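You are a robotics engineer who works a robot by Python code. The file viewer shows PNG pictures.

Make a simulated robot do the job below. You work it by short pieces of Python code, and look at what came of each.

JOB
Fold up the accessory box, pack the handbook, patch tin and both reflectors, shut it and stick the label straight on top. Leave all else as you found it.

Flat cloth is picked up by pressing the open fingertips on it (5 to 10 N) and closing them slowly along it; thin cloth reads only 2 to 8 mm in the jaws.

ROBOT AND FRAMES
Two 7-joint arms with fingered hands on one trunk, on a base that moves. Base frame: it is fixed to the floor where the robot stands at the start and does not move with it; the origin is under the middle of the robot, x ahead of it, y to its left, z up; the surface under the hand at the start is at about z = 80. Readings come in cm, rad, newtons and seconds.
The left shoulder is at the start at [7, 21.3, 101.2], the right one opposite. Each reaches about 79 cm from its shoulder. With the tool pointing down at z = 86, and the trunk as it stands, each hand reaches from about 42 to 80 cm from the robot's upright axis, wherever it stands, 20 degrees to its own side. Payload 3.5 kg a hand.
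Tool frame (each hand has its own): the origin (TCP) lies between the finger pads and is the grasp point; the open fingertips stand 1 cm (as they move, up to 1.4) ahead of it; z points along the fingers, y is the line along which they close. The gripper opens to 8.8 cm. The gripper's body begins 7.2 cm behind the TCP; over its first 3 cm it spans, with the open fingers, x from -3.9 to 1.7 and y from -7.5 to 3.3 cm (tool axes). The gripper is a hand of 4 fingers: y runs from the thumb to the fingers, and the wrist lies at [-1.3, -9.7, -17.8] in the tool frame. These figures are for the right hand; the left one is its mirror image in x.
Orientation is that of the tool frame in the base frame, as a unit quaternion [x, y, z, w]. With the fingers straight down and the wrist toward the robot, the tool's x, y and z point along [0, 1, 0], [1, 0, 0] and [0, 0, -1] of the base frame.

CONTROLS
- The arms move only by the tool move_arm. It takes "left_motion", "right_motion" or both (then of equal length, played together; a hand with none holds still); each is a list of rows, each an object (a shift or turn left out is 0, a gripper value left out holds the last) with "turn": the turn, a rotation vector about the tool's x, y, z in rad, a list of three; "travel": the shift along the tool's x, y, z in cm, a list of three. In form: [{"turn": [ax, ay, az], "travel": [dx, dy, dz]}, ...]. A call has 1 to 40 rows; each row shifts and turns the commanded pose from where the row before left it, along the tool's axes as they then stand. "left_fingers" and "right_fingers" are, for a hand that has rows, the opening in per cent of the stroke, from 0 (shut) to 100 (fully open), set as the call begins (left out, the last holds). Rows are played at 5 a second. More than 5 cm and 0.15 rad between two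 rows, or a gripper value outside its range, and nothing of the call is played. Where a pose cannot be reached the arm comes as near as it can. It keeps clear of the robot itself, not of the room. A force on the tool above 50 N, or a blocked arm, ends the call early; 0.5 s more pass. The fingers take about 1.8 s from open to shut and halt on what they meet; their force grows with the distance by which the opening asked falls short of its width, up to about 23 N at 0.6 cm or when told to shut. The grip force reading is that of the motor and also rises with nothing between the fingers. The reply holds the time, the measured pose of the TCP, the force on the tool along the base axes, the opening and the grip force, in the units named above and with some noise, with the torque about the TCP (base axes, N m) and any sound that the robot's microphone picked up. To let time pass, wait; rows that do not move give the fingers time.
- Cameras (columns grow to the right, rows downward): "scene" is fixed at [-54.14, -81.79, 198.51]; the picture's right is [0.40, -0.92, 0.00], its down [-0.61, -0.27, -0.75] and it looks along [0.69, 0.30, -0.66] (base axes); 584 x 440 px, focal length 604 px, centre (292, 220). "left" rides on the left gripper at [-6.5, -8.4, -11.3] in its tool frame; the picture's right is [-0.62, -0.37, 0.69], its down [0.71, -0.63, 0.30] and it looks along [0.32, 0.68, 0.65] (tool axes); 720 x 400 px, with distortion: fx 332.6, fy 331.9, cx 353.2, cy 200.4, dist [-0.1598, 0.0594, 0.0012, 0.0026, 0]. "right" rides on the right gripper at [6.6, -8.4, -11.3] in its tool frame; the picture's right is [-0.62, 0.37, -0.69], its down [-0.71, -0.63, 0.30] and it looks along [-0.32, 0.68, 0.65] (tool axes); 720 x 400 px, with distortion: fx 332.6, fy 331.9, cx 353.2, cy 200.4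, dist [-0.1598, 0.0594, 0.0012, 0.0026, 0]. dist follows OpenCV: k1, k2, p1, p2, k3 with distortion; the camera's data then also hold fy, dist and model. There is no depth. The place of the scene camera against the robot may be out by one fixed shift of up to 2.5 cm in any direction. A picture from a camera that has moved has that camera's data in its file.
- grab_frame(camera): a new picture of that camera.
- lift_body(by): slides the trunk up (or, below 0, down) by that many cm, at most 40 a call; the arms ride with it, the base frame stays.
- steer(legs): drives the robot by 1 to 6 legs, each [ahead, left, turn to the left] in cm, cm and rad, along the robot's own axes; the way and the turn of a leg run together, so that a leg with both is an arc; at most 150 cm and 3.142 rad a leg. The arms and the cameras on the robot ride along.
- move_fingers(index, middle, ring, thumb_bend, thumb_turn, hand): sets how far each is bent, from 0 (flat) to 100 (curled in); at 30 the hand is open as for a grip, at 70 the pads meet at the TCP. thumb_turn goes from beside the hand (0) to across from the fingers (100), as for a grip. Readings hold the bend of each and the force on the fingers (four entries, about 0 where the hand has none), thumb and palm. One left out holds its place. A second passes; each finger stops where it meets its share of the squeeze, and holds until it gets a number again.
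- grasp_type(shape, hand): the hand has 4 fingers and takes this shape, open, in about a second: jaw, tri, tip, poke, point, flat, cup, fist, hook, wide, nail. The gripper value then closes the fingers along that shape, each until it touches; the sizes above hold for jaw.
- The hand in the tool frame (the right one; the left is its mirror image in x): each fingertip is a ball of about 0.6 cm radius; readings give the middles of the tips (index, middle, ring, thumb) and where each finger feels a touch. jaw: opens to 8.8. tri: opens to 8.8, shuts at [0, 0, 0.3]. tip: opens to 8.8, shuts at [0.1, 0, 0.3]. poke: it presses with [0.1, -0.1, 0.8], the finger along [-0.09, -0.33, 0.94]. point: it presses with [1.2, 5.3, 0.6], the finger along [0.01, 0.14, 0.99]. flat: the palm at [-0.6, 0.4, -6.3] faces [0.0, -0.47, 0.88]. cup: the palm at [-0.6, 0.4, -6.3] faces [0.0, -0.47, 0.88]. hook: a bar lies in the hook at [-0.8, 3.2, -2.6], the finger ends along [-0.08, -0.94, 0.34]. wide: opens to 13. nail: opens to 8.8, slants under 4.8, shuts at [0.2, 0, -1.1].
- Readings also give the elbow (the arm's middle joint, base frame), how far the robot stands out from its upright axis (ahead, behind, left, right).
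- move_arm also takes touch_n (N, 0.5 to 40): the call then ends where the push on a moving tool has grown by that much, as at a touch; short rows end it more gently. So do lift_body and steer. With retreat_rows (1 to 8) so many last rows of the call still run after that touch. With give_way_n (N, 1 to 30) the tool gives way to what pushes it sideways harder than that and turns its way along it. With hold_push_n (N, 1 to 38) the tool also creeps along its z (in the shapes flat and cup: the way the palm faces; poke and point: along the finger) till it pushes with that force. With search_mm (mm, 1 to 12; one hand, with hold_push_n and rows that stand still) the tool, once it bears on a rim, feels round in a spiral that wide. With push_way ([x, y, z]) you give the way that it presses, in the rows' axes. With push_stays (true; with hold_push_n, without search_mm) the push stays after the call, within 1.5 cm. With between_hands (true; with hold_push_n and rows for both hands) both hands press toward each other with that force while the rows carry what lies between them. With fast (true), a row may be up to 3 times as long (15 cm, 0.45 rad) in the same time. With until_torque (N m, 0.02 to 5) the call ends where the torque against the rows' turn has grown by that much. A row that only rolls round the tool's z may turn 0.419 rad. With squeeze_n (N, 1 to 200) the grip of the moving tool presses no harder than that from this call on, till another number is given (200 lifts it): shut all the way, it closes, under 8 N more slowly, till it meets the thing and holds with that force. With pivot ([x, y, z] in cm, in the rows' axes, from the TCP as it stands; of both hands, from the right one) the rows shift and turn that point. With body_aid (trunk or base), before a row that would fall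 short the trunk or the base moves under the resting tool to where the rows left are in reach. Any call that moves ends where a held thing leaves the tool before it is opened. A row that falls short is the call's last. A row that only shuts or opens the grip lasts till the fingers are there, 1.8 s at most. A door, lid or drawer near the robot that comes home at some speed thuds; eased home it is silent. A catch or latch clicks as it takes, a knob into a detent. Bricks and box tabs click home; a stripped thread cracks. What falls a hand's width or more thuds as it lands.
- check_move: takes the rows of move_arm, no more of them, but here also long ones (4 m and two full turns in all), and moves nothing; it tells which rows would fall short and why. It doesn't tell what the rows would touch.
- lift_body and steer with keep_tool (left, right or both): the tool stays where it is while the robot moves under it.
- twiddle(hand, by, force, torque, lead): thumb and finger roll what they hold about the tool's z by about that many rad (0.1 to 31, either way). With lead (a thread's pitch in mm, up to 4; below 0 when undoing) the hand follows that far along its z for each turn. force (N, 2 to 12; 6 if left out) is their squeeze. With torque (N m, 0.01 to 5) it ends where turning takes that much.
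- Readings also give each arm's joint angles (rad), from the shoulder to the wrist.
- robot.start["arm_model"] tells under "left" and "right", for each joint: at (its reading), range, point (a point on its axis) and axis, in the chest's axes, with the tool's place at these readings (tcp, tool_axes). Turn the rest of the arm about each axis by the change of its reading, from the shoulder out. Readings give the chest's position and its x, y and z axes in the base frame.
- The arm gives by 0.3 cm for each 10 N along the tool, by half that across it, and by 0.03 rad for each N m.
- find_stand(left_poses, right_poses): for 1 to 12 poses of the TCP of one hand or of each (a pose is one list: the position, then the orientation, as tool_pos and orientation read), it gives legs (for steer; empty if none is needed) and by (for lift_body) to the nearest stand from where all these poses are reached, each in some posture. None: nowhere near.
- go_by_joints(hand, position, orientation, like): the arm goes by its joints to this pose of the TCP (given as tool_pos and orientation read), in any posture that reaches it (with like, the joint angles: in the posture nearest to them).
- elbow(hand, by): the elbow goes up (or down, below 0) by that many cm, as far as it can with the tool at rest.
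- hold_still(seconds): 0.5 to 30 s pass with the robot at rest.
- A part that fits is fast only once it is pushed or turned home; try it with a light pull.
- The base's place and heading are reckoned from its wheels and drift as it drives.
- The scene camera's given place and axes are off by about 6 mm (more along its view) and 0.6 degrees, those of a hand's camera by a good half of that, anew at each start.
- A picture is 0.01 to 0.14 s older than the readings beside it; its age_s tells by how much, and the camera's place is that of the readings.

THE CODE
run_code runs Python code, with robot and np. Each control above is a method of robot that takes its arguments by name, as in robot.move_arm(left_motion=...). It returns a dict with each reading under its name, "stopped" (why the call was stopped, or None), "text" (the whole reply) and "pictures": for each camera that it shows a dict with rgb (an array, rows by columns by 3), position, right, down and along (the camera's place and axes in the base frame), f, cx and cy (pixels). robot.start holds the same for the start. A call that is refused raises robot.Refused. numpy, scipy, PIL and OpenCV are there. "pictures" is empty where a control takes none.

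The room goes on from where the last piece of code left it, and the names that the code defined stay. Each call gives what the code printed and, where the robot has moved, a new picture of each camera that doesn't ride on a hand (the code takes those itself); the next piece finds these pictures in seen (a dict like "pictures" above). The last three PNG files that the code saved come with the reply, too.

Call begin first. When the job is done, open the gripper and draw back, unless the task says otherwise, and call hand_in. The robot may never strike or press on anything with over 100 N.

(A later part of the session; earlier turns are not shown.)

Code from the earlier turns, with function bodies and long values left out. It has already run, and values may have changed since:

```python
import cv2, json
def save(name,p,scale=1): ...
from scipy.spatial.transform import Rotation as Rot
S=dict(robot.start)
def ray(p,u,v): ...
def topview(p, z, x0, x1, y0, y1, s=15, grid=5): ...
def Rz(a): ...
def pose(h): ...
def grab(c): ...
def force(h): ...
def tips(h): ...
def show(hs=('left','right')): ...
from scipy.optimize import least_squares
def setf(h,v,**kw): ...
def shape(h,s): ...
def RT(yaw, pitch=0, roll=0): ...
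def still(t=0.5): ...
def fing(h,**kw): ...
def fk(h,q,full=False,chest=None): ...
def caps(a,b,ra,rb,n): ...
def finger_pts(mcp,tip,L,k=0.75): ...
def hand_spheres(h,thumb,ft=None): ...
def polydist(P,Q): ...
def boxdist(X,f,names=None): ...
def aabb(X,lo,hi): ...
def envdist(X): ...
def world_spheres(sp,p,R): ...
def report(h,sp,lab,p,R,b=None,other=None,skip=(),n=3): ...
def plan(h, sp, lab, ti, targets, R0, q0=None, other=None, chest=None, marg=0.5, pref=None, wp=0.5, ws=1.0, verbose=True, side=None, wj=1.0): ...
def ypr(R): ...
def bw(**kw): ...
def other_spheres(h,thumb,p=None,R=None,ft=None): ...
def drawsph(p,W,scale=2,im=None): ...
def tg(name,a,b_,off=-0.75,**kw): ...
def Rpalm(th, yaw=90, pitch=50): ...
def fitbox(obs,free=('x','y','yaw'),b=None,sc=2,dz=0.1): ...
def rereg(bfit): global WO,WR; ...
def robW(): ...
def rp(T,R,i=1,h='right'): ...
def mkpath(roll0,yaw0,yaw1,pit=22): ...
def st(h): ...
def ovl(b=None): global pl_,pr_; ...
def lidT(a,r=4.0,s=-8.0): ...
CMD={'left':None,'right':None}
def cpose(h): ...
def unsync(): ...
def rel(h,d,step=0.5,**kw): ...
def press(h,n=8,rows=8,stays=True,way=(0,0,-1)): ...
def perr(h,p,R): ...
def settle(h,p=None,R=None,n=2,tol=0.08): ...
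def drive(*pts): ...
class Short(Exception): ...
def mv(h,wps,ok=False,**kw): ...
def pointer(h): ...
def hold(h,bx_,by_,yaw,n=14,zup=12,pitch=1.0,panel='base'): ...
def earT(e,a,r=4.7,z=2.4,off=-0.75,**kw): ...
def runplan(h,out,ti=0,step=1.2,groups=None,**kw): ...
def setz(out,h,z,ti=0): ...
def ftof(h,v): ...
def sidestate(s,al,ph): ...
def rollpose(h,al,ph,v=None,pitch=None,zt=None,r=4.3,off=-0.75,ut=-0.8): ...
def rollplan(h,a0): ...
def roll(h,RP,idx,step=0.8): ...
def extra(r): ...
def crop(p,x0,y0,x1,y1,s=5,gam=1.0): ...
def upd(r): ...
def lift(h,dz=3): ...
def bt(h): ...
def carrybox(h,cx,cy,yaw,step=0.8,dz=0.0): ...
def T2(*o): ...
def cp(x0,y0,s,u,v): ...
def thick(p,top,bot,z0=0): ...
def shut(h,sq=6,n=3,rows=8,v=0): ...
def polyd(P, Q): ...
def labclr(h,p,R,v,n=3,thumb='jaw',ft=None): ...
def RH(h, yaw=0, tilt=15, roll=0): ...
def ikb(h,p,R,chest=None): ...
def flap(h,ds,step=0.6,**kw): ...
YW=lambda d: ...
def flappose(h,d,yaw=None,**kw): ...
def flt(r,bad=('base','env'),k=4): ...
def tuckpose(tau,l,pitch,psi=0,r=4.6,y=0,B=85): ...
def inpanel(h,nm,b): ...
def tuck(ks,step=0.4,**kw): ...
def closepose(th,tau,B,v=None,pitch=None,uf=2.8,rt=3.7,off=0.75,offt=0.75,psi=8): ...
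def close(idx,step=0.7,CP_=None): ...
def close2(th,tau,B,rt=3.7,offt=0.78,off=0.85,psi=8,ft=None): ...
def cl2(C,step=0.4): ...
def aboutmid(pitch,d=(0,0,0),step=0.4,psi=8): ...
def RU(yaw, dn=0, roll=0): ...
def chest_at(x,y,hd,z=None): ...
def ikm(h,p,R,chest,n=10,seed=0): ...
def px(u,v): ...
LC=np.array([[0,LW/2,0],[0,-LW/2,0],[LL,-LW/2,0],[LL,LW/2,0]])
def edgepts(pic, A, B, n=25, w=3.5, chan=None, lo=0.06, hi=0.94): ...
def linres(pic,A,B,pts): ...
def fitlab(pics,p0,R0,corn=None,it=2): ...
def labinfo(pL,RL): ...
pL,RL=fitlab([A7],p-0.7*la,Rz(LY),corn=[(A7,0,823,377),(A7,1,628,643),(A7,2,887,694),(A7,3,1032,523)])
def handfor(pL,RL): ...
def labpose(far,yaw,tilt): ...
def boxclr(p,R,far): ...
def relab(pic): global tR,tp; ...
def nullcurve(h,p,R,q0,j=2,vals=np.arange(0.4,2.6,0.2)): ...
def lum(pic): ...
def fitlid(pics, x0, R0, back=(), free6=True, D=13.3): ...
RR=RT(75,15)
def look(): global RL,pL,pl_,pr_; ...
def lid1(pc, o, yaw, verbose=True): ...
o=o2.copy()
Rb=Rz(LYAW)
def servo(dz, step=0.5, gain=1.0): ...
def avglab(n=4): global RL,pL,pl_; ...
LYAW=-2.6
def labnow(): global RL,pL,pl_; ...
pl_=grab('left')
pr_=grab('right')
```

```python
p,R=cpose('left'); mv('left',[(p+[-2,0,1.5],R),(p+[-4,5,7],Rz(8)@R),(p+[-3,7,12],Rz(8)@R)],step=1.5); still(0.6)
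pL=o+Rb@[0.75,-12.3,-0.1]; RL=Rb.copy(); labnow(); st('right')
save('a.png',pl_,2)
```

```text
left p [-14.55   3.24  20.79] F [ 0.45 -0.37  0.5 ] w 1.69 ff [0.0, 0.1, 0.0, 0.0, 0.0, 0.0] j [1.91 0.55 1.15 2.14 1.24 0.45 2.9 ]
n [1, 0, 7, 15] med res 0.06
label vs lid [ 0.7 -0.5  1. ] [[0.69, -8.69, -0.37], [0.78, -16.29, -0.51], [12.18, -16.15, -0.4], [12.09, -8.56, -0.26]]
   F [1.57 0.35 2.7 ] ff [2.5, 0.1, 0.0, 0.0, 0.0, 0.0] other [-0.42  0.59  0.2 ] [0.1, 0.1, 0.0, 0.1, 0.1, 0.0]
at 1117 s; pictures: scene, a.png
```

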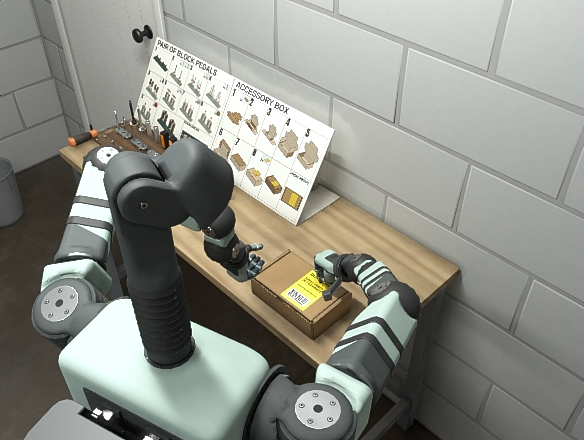

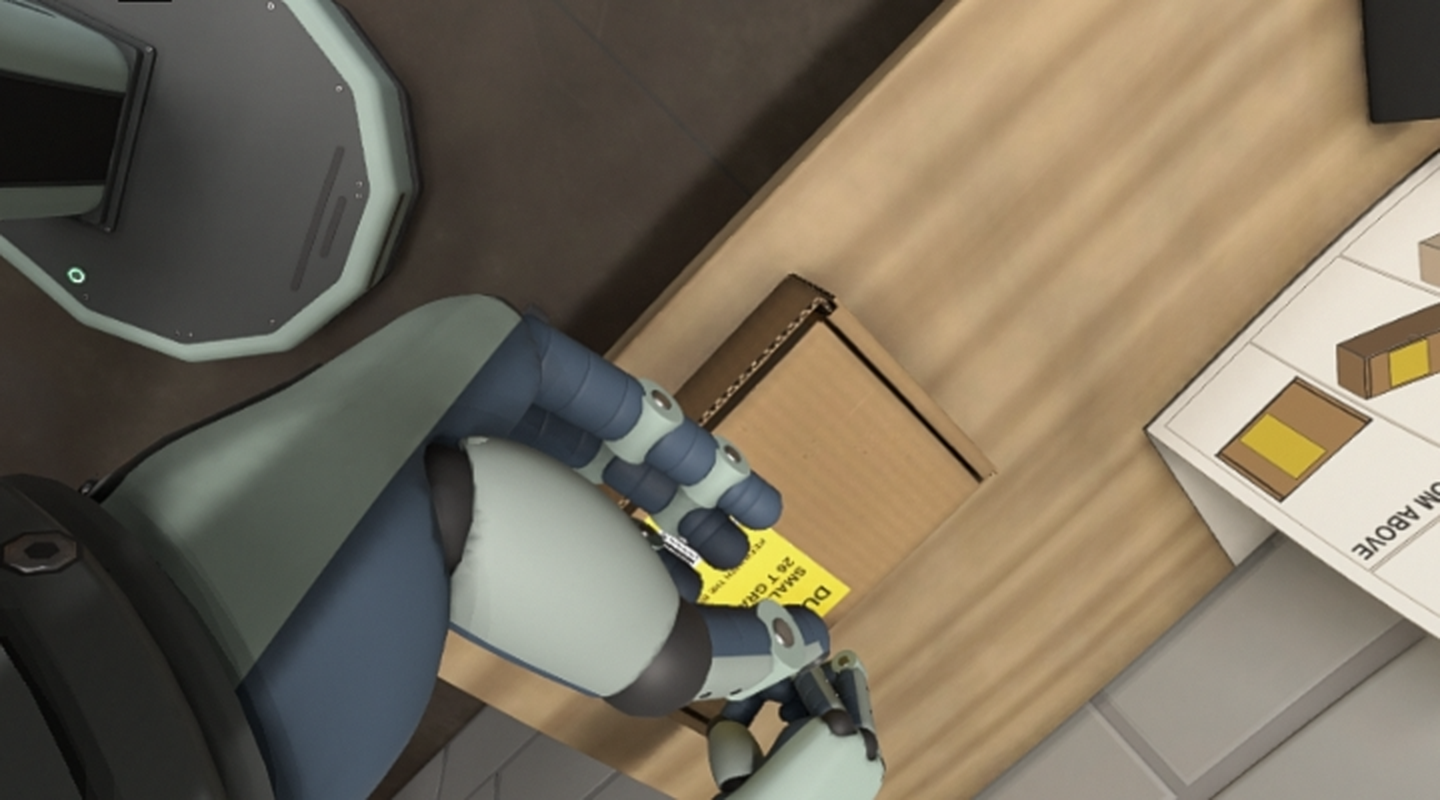

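```python
p,R=cpose('left'); mv('left',[(p+[0,8,1],R)],step=2,quiet=True)
press('right',n=8,rows=6,stays=False); z0=tips('right')[0][2]; print('z0',z0)
ftip=np.array([0.15,0.15,0.3])
def dab(a,b,n=8):
    unsync(); lift('right',1.3)
    t=o+Rb@[a-0.15,b,0]; t[2]=z0+1.3
    mv('right',[(t-RR@ftip,RR)],step=1.5,quiet=True)
    rel('right',(0,0,-0.75),step=0.4,quiet=True)
    p,R=pose('right'); w=[float(x) for x in R.T@np.array([0,0,-1.])]
    r=upd(robot.move_arm(right_motion=[{'travel':[0,0,0]}]*7,hold_push_n=n,push_way=w)); CMD['right']=None
    print((a,b),((tips('right')[0]-o)@Rb).round(2),'ff',S['right_finger forces'][:2],force('right'),r['stopped'])
for a,b in ((6.5,-12.3),(2.0,-12.3)): dab(a,b)
pr_=grab('right'); save('b.png',pr_,2)
```

```text
right p [-0.1  -4.34  7.52] F [-0.75 -0.27  7.5 ] w 0.01 ff [7.2, 0.0, 0.0, 0.0, 0.0, 0.0] j [ 1.48  0.08  0.78  0.86 -0.12 -0.3  -1.29]
z0 7.391307403477426
(6.5, -12.3) [  6.26 -12.56  -0.21] ff [8.2, 0.0] [-0.9  -0.74  8.6 ] None
(2.0, -12.3) [  1.74 -12.32  -0.25] ff [9.8, 0.0] [-1.08 -1.44  9.6 ] None
at 1130 s; pictures: scene, b.png
```

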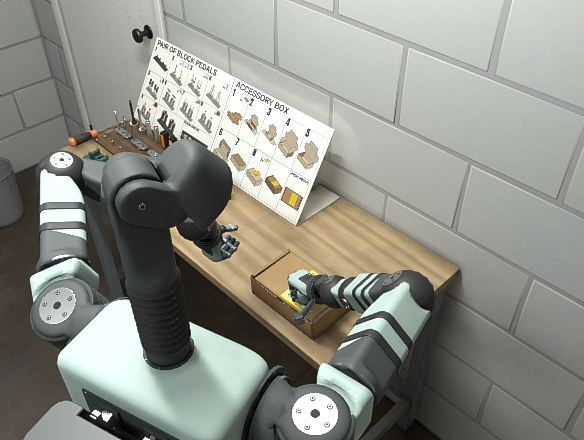

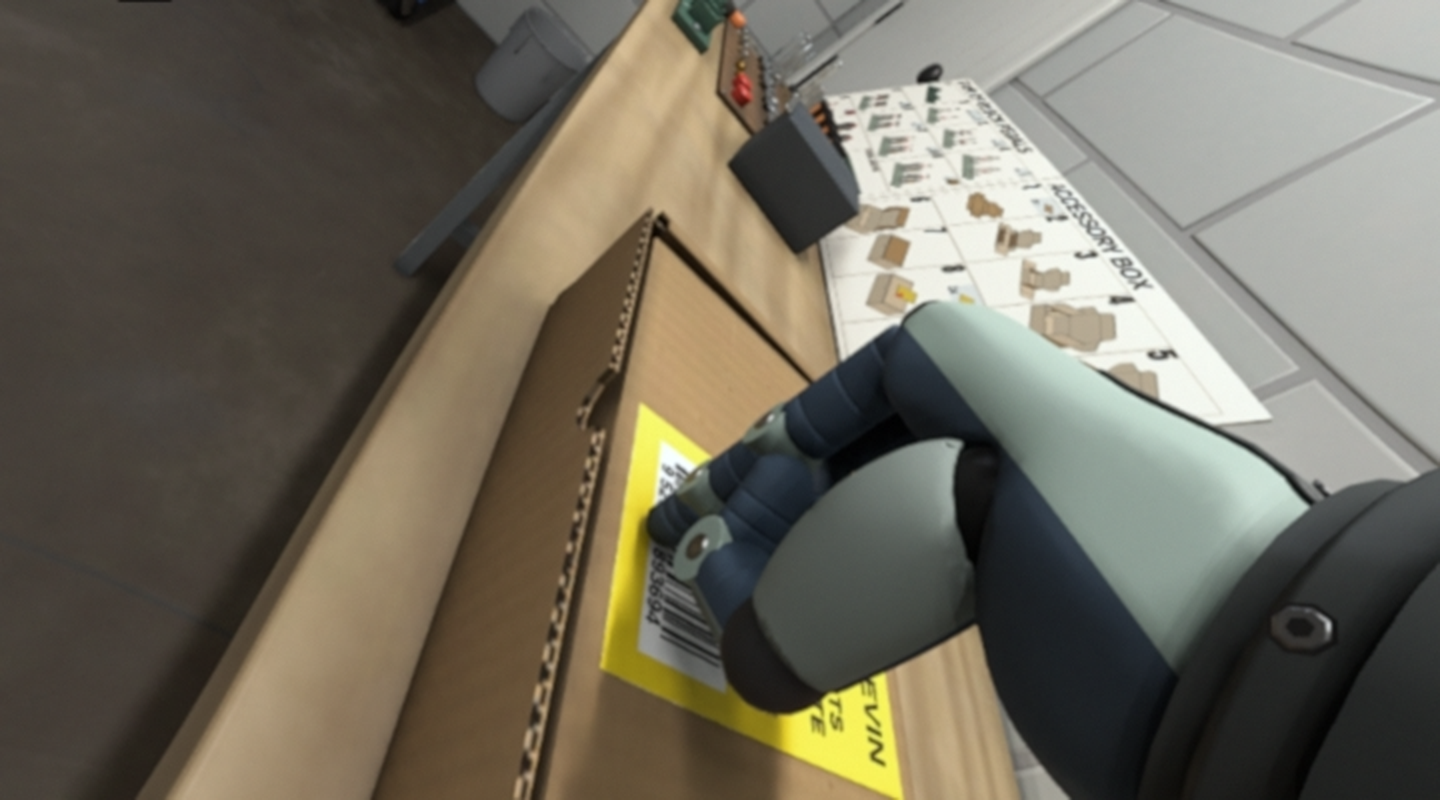

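```python
for a,b in ((2.0,-9.7),(5.0,-9.7),(8.0,-9.7),(11.0,-9.7),(11.0,-15.0),(8.0,-15.0),(5.0,-15.0),(2.0,-15.0),(4.2,-12.3),(8.8,-12.3)): dab(a,b,n=7)
unsync(); lift('right',3); p,R=pose('right'); mv('right',[(p+[-2,-8,6],R)],step=2); still(0.6)
pr_=grab('right'); save('b.png',pr_,2)
```

```text
(2.0, -9.7) [ 2.04 -9.41 -0.39] ff [6.7, 0.0] [-0.22  0.03  7.2 ] None
(5.0, -9.7) [ 4.87 -9.54 -0.25] ff [6.7, 0.0] [-0.67  0.08  7.5 ] None
(8.0, -9.7) [ 7.75 -9.8  -0.17] ff [7.9, 0.0] [-1.43  0.13  7.7 ] None
(11.0, -9.7) [10.91 -9.61 -0.  ] ff [7.0, 0.0] [-0.91 -0.43  6.9 ] None
(11.0, -15.0) [ 10.95 -15.02  -0.16] ff [7.0, 0.0] [-0.49 -0.71  7.1 ] None
(8.0, -15.0) [  7.77 -15.19  -0.17] ff [8.1, 0.0] [-0.54 -1.47  8.2 ] None
(5.0, -15.0) [  4.85 -15.09  -0.29] ff [7.8, 0.0] [-2.49 -1.94  7.4 ] None
(2.0, -15.0) [  1.72 -15.14  -0.19] ff [8.0, 0.1] [-0.8  -1.03  8.2 ] None
(4.2, -12.3) [  3.96 -12.41  -0.3 ] ff [8.3, 0.0] [-1.8  -0.32  7.9 ] None
(8.8, -12.3) [  8.73 -12.51  -0.03] ff [6.9, 0.0] [-1.11 -1.67  7.  ] None
  right p [ -3.97 -12.39  16.53] F [-0.43 -0.58 -0.2 ] w 0.01 ff [0.0, 0.0, 0.1, 0.1, 0.0, 0.0] j [ 1.94  0.31  0.51  1.54 -0.27 -0.11 -1.18]
at 1181 s; pictures: scene, b.png
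```

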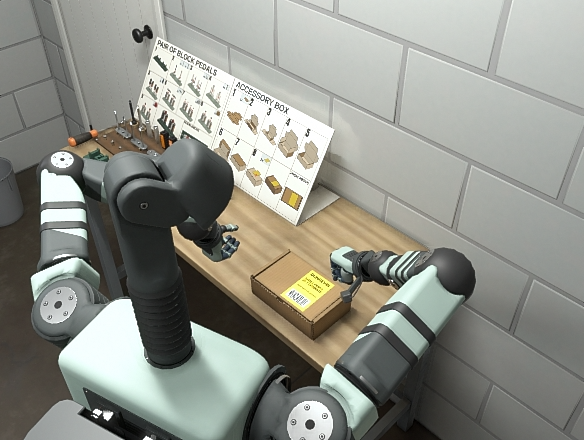

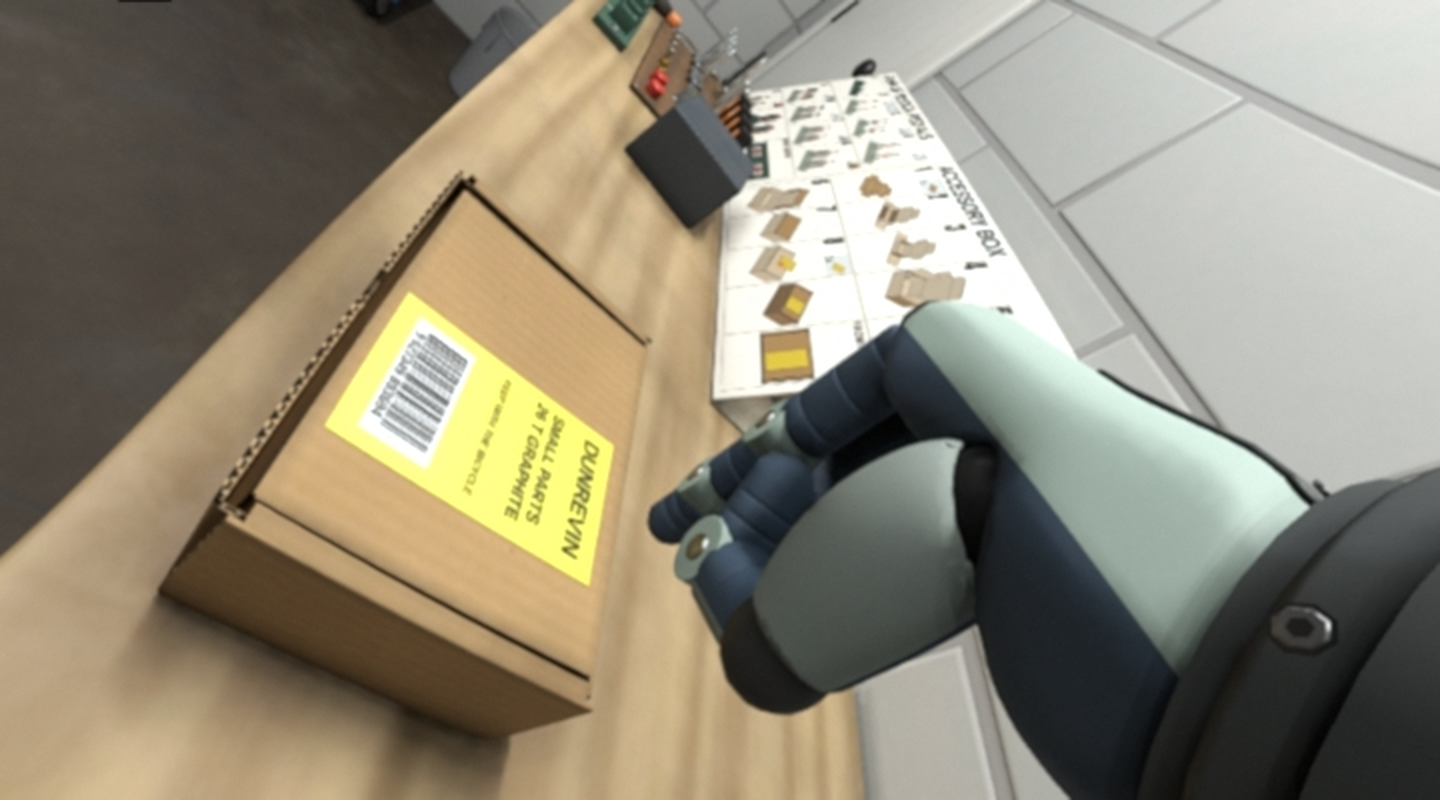

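```python
view=cpose('right')
def measure(pc,guess):
    # label and lid edges in one picture, on the lid's plane
    a,b=fitlab([pc],guess[0],guess[1],it=3)
    n=b[:,2]
    def hit(u,v):
        d=ray(pc,u,v); return pc['position']+d*((a-pc['position'])@n)/(d@n)
    out={}
    for nm,A,B in (('front',[-0.75,12,0],[-0.75,-6.8,0]),('left',[-0.3,12.35,0],[11.8,12.35,0]),('right',[-0.3,-7.15,0],[11.8,-7.15,0])):
        e=edgepts(pc,a+b@A,a+b@B,w=2.5,chan=lum(pc),n=40)
        if len(e)<8: out[nm]=None; continue
        Q=np.array([(hit(u,v)-a)@b for u,v in e]); i,j=(1,0) if nm=='front' else (0,1)
        s=least_squares(lambda c:c[0]+c[1]*Q[:,i]-Q[:,j],[Q[:,j].mean(),0],loss='soft_l1',f_scale=0.03)
        out[nm]=(round(s.x[0],2),round(np.degrees(s.x[1]),2),len(e))
    print(a.round(2),Rot.from_matrix(b).as_euler('ZYX',degrees=True).round(1),out); return a,b
g=fitlab([pr_],o+Rb@[0.75,-12.3,-0.5],Rb,corn=[(pr_,0,411,292),(pr_,1,324,426),(pr_,2,588,584),(pr_,3,613,442)])
g=measure(pr_,g); before=pr_
t=o+Rb@[6.3,-12.3,0]; t[2]=z0+1.3
mv('right',[(t+[0,-2,3]-RR@ftip,RR),(t-RR@ftip,RR)],step=2,quiet=True); rel('right',(0,0,-0.9),step=0.4,quiet=True)
press('right',n=2,rows=8,stays=False)
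p,R=pose('right'); w=[float(x) for x in R.T@np.array([0,0,-1.])]; d=[float(x) for x in R.T@(Rb@np.array([0,0.1,0]))]
r=upd(robot.move_arm(right_motion=[{'travel':d}]*7,hold_push_n=2,push_way=w)); CMD['right']=None; st('right'); print(pose('right')[0]-p)
lift('right',3); mv('right',[view],step=2,quiet=True); still(0.6); pr_=grab('right')
g2=measure(pr_,g)
save('a.png',before,2); save('b.png',pr_,2)
```

```text
n [25, 20, 25, 20] med res 0.05
n [25, 20, 25, 20] med res 0.05
[-10.07  -3.96   6.55] [-1.8 -1.1  0.7] {'front': (np.float64(-0.63), np.float64(0.33), 20), 'left': None, 'right': (np.float64(-7.13), np.float64(-0.09), 8)}
  right p [-4.43 -4.18  7.48] F [ 0.1  -0.28 -0.6 ] w 0.01 ff [0.5, 0.0, 0.0, 0.1, 0.0, 0.0] j [ 1.62  0.06  0.56  1.15 -0.27 -0.08 -1.13]
   F [-1.36 -1.54  2.8 ] ff [2.7, 0.0, 0.1, 0.0, 0.0, 0.0] other [0.65 0.87 0.3 ] [0.1, 0.1, 0.1, 0.1, 0.0, 0.1]
[ 0.04  0.7  -0.14]
n [25, 25, 25, 25] med res 0.03
[-10.04  -3.88   6.64] [-1.9 -0.9  0.7] {'front': (np.float64(-0.63), np.float64(0.33), 23), 'left': None, 'right': (np.float64(-7.01), np.float64(-0.87), 12)}
at 1192 s; pictures: scene, a.png, b.png
```

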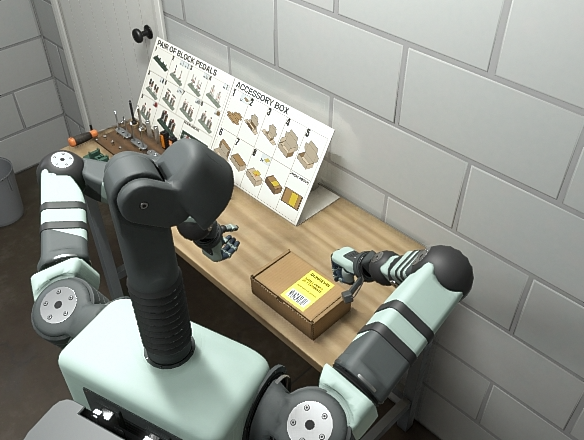

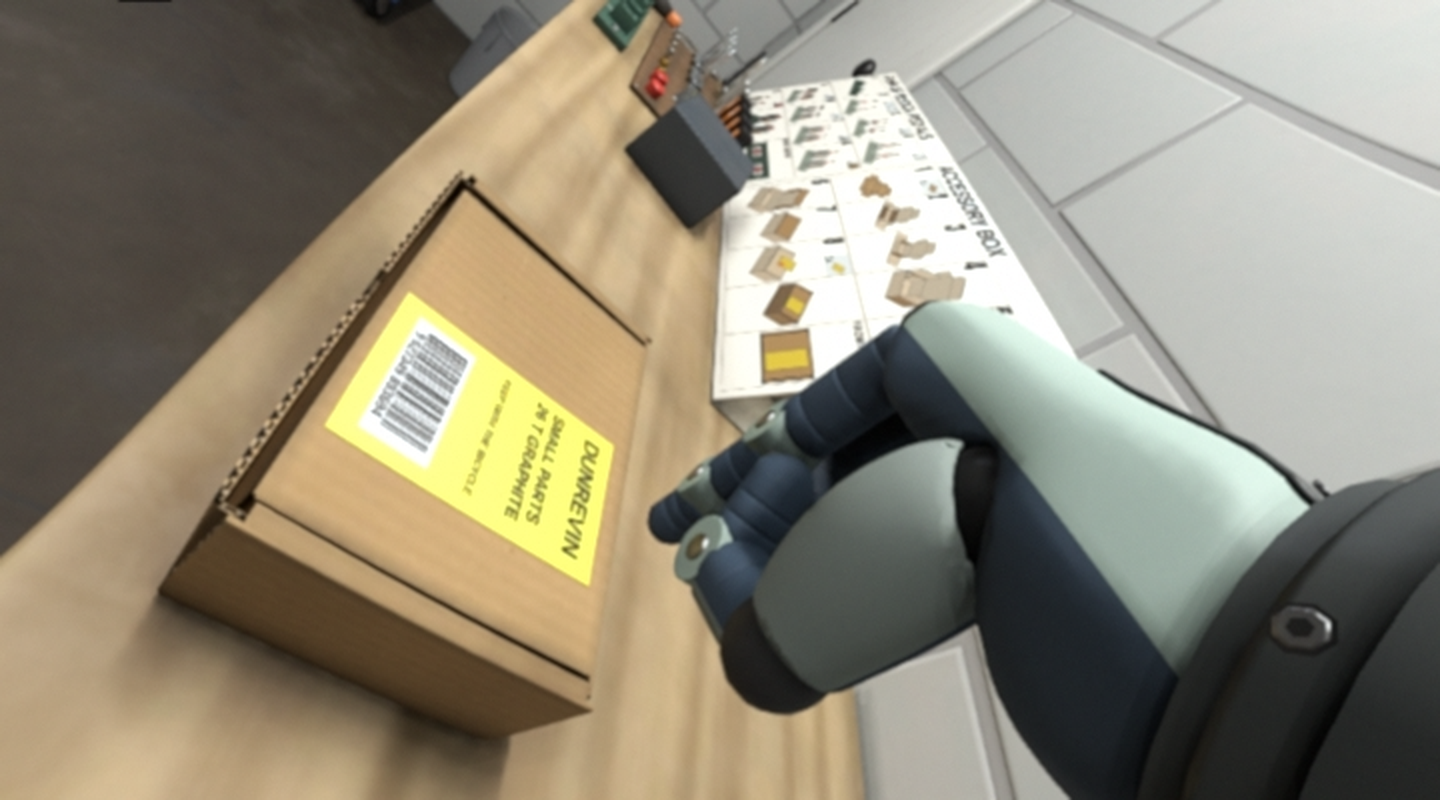

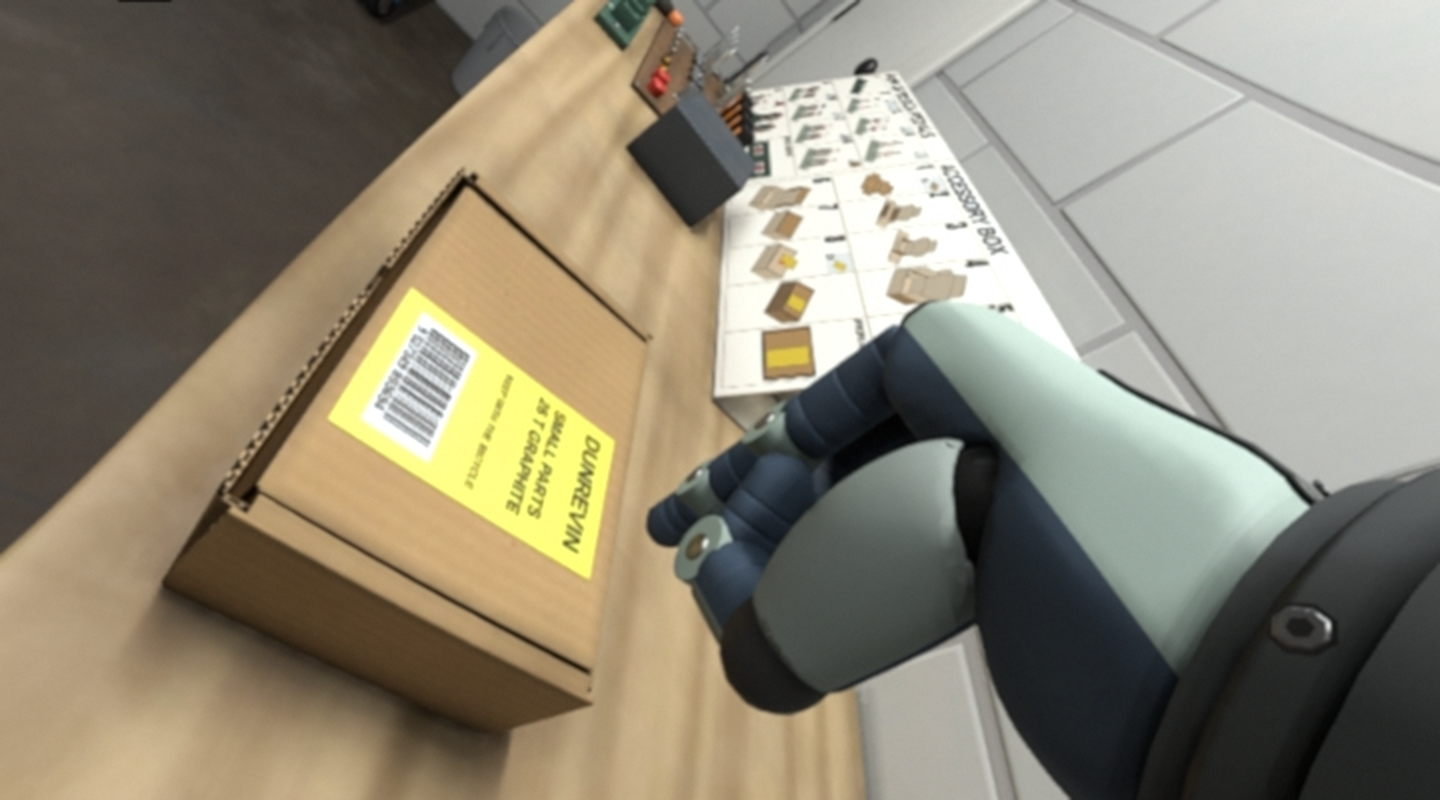

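```python
t=o+Rb@[6.4,-12.3,0]; t[2]=z0+1.3
mv('right',[(t+[0,-2,3]-RR@ftip,RR),(t-RR@ftip,RR)],step=2,quiet=True); rel('right',(0,0,-1.0),step=0.4,quiet=True)
press('right',n=11,rows=12,stays=False)
unsync(); lift('right',4); mv('right',[view,(np.array([-10,-24,22.]),RT(50,20))],step=2.5,quiet=True)
shape('right','jaw'); shape('left','jaw'); setf('right',100); setf('left',100,squeeze_n=200); still(1.0)
unsync(); p,R=pose('left')
mv('left',[(np.array([-13,-1,19.]),RU(-12,12))],step=2,astep=0.08,ok=True); still(0.6)
pl_=grab('left'); save('a.png',pl_,2)
try:
    g3=measure(pl_,(o+Rb@[0.7,-12.3,-0.2],Rb))
except Exception as e: print(e)
save('b.png',topview(pl_,7.1,-14,6,-15,12,s=40,grid=0))
```

```text
right p [-4.33 -4.12  7.33] F [-1.66 -2.81 11.6 ] w 0.01 ff [11.9, 0.1, 0.1, 0.1, 0.0, 0.0] j [ 1.61  0.04  0.53  1.11 -0.3  -0.09 -1.1 ]
  left p [-13.06  -0.91  18.99] F [-0.13  0.38 -1.3 ] w 8.61 ff [0.0, 0.0, 0.0, 0.1, 0.0, 0.0] j [1.77 0.77 1.1  2.17 0.7  0.6  2.3 ]
n [16, 25, 25, 25] med res 0.08
[-10.1  -4.    6.9] [-2.2 -1.4 -0.4] {'front': (np.float64(-0.69), np.float64(0.59), 26), 'left': (np.float64(12.48), np.float64(-0.29), 40), 'right': (np.float64(-6.94), np.float64(-0.39), 31)}
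at 1209 s; pictures: scene, a.png, b.png
```

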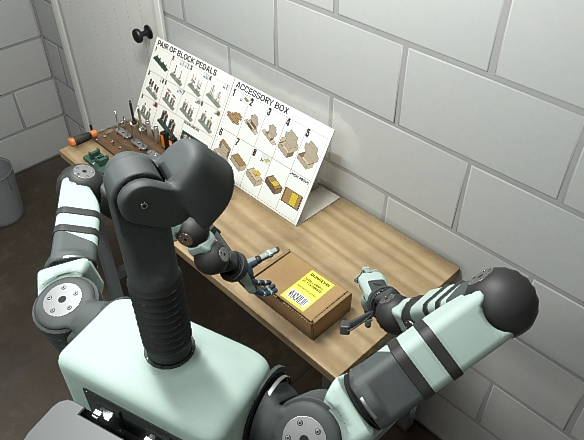

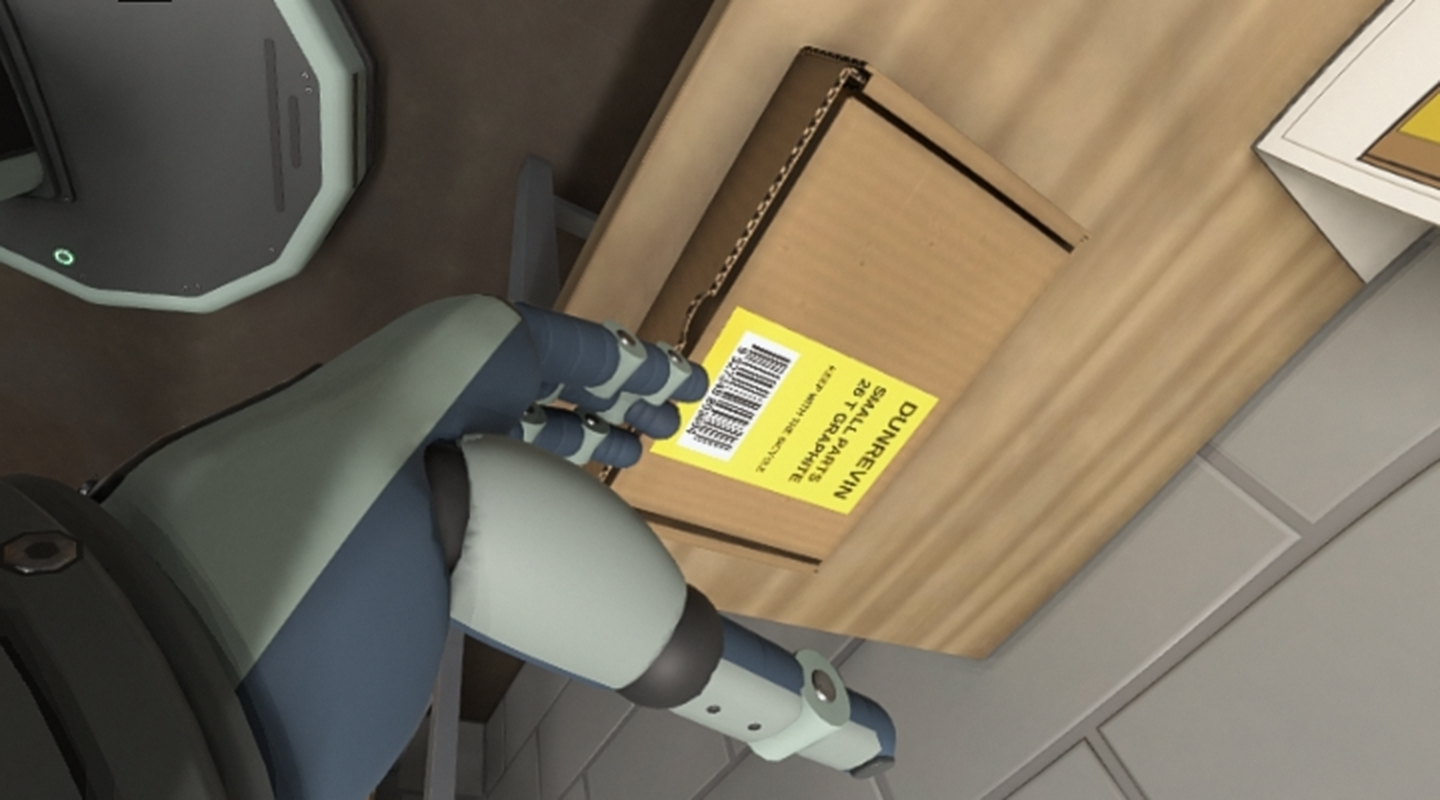

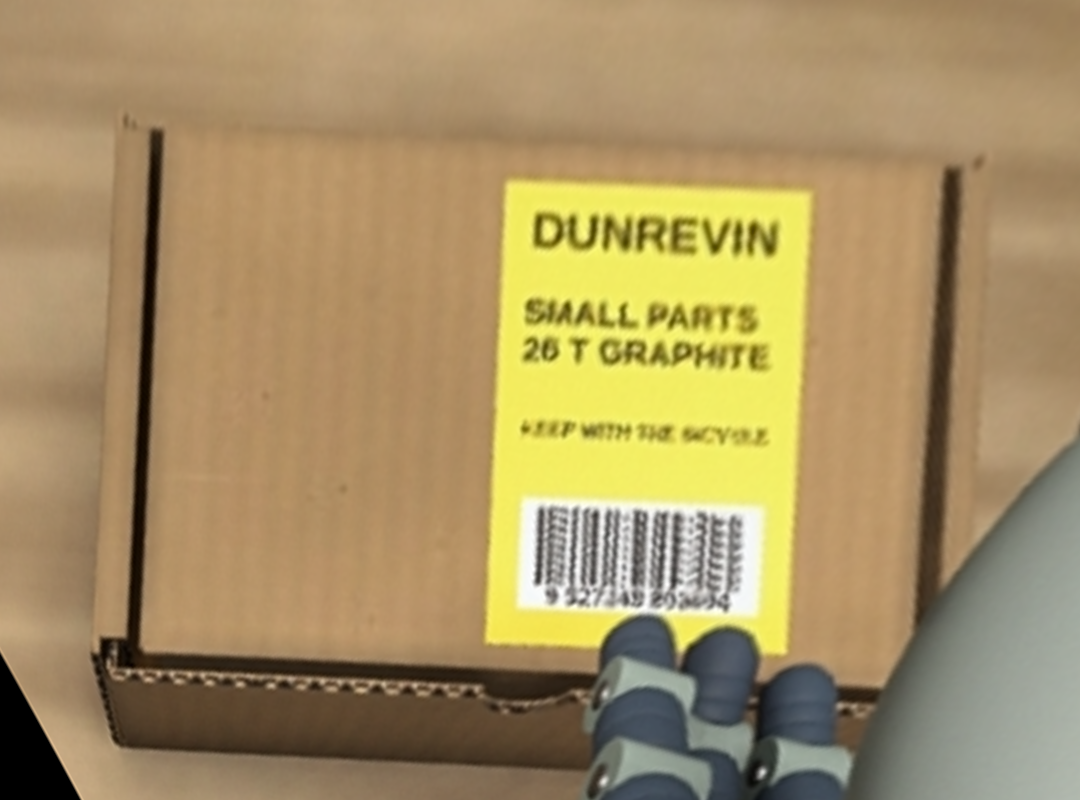

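```python
mv('left',[(np.array([-17,8,24.]),RU(-5,10))],step=2,ok=True)
drive((-76,-24,0)); still(3)
s0=robot.start['pictures']['scene']['rgb']; s1=robot.grab_frame(camera='scene')['pictures']['scene']['rgb']
c=lambda im:cv2.resize(im[20:390,50:480],None,fx=2.5,fy=2.5,interpolation=cv2.INTER_CUBIC)
save('a.png',c(s0)); save('b.png',c(s1)); show()
```

```text
left p [-16.9    8.07  24.09] F [0.63 0.01 0.2 ] w 8.61 ff [0.1, 0.0, 0.0, 0.0, 0.0, 0.1] j [1.92 1.13 1.14 2.33 0.83 0.52 2.26]
rob [-76.14 -23.72   0.14] chest [-75.31 -23.95  42.98]
  left p [-25.62  -3.06  24.  ] F [0.69 0.46 0.1 ] w 8.61 ff [0.1, 0.0, 0.0, 0.0, 0.1, 0.0] j [1.92 1.13 1.13 2.33 0.83 0.52 2.26]
  right p [-26.52 -35.81  22.18] F [ 0.44 -0.05 -0.3 ] w 8.71 ff [0.1, 0.0, 0.0, 0.0, 0.0, 0.0] j [ 2.34  0.62  0.28  2.23 -0.23  0.45 -1.12]
at 1216 s; pictures: scene, a.png, b.png
```

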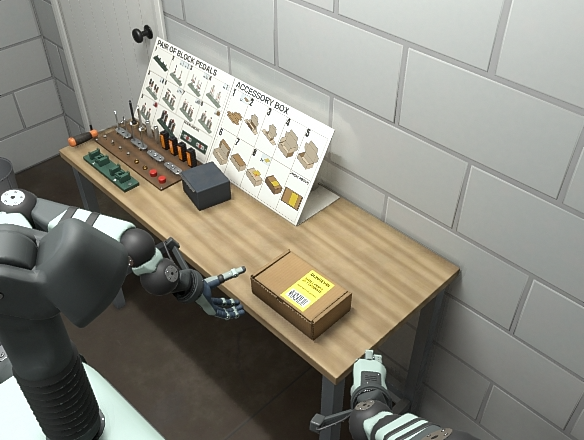

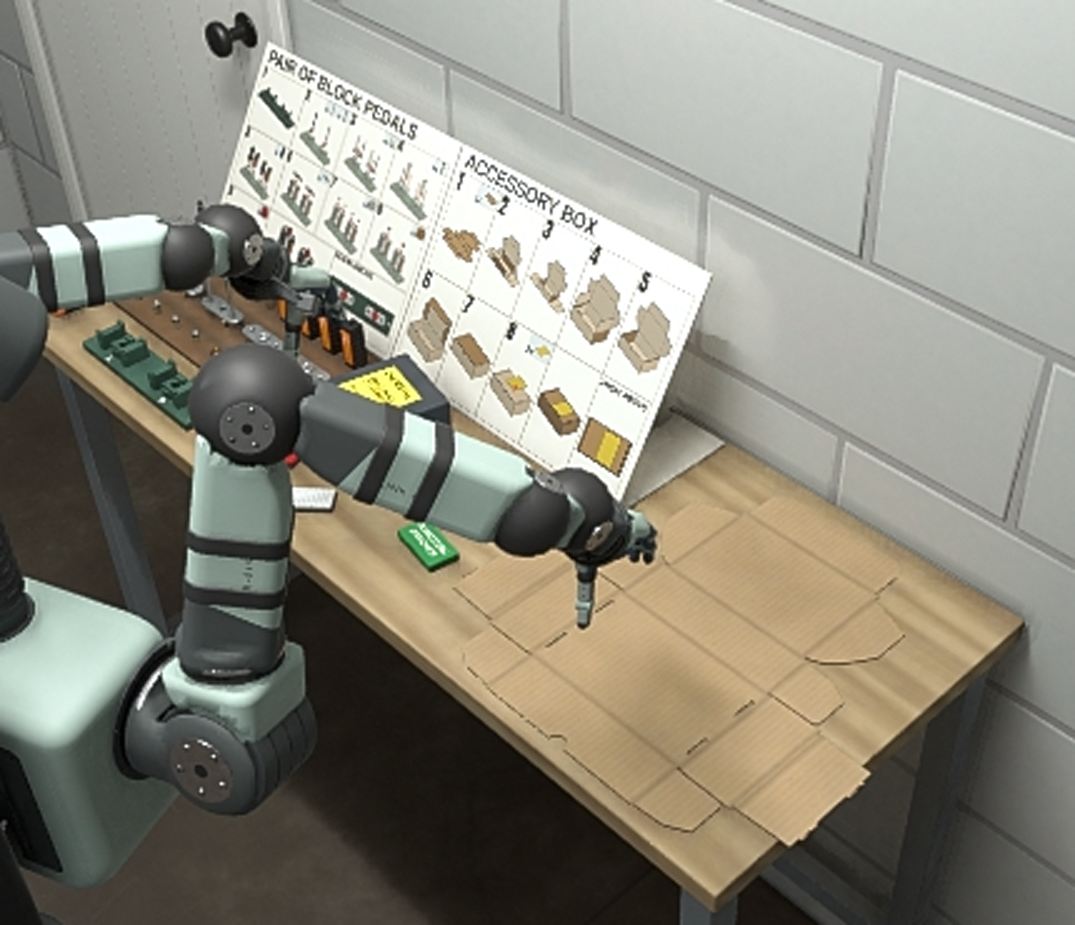

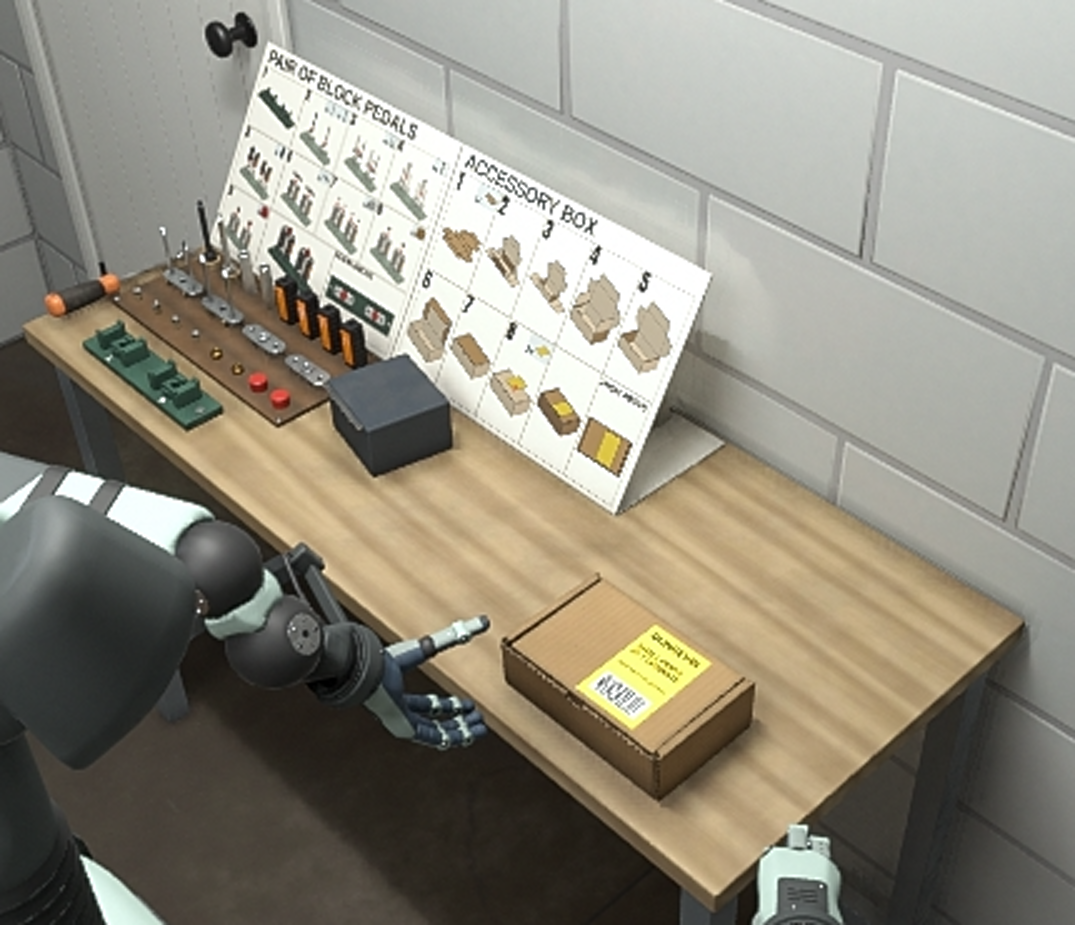

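Request:
hand_in()

```text
Handed in.
```

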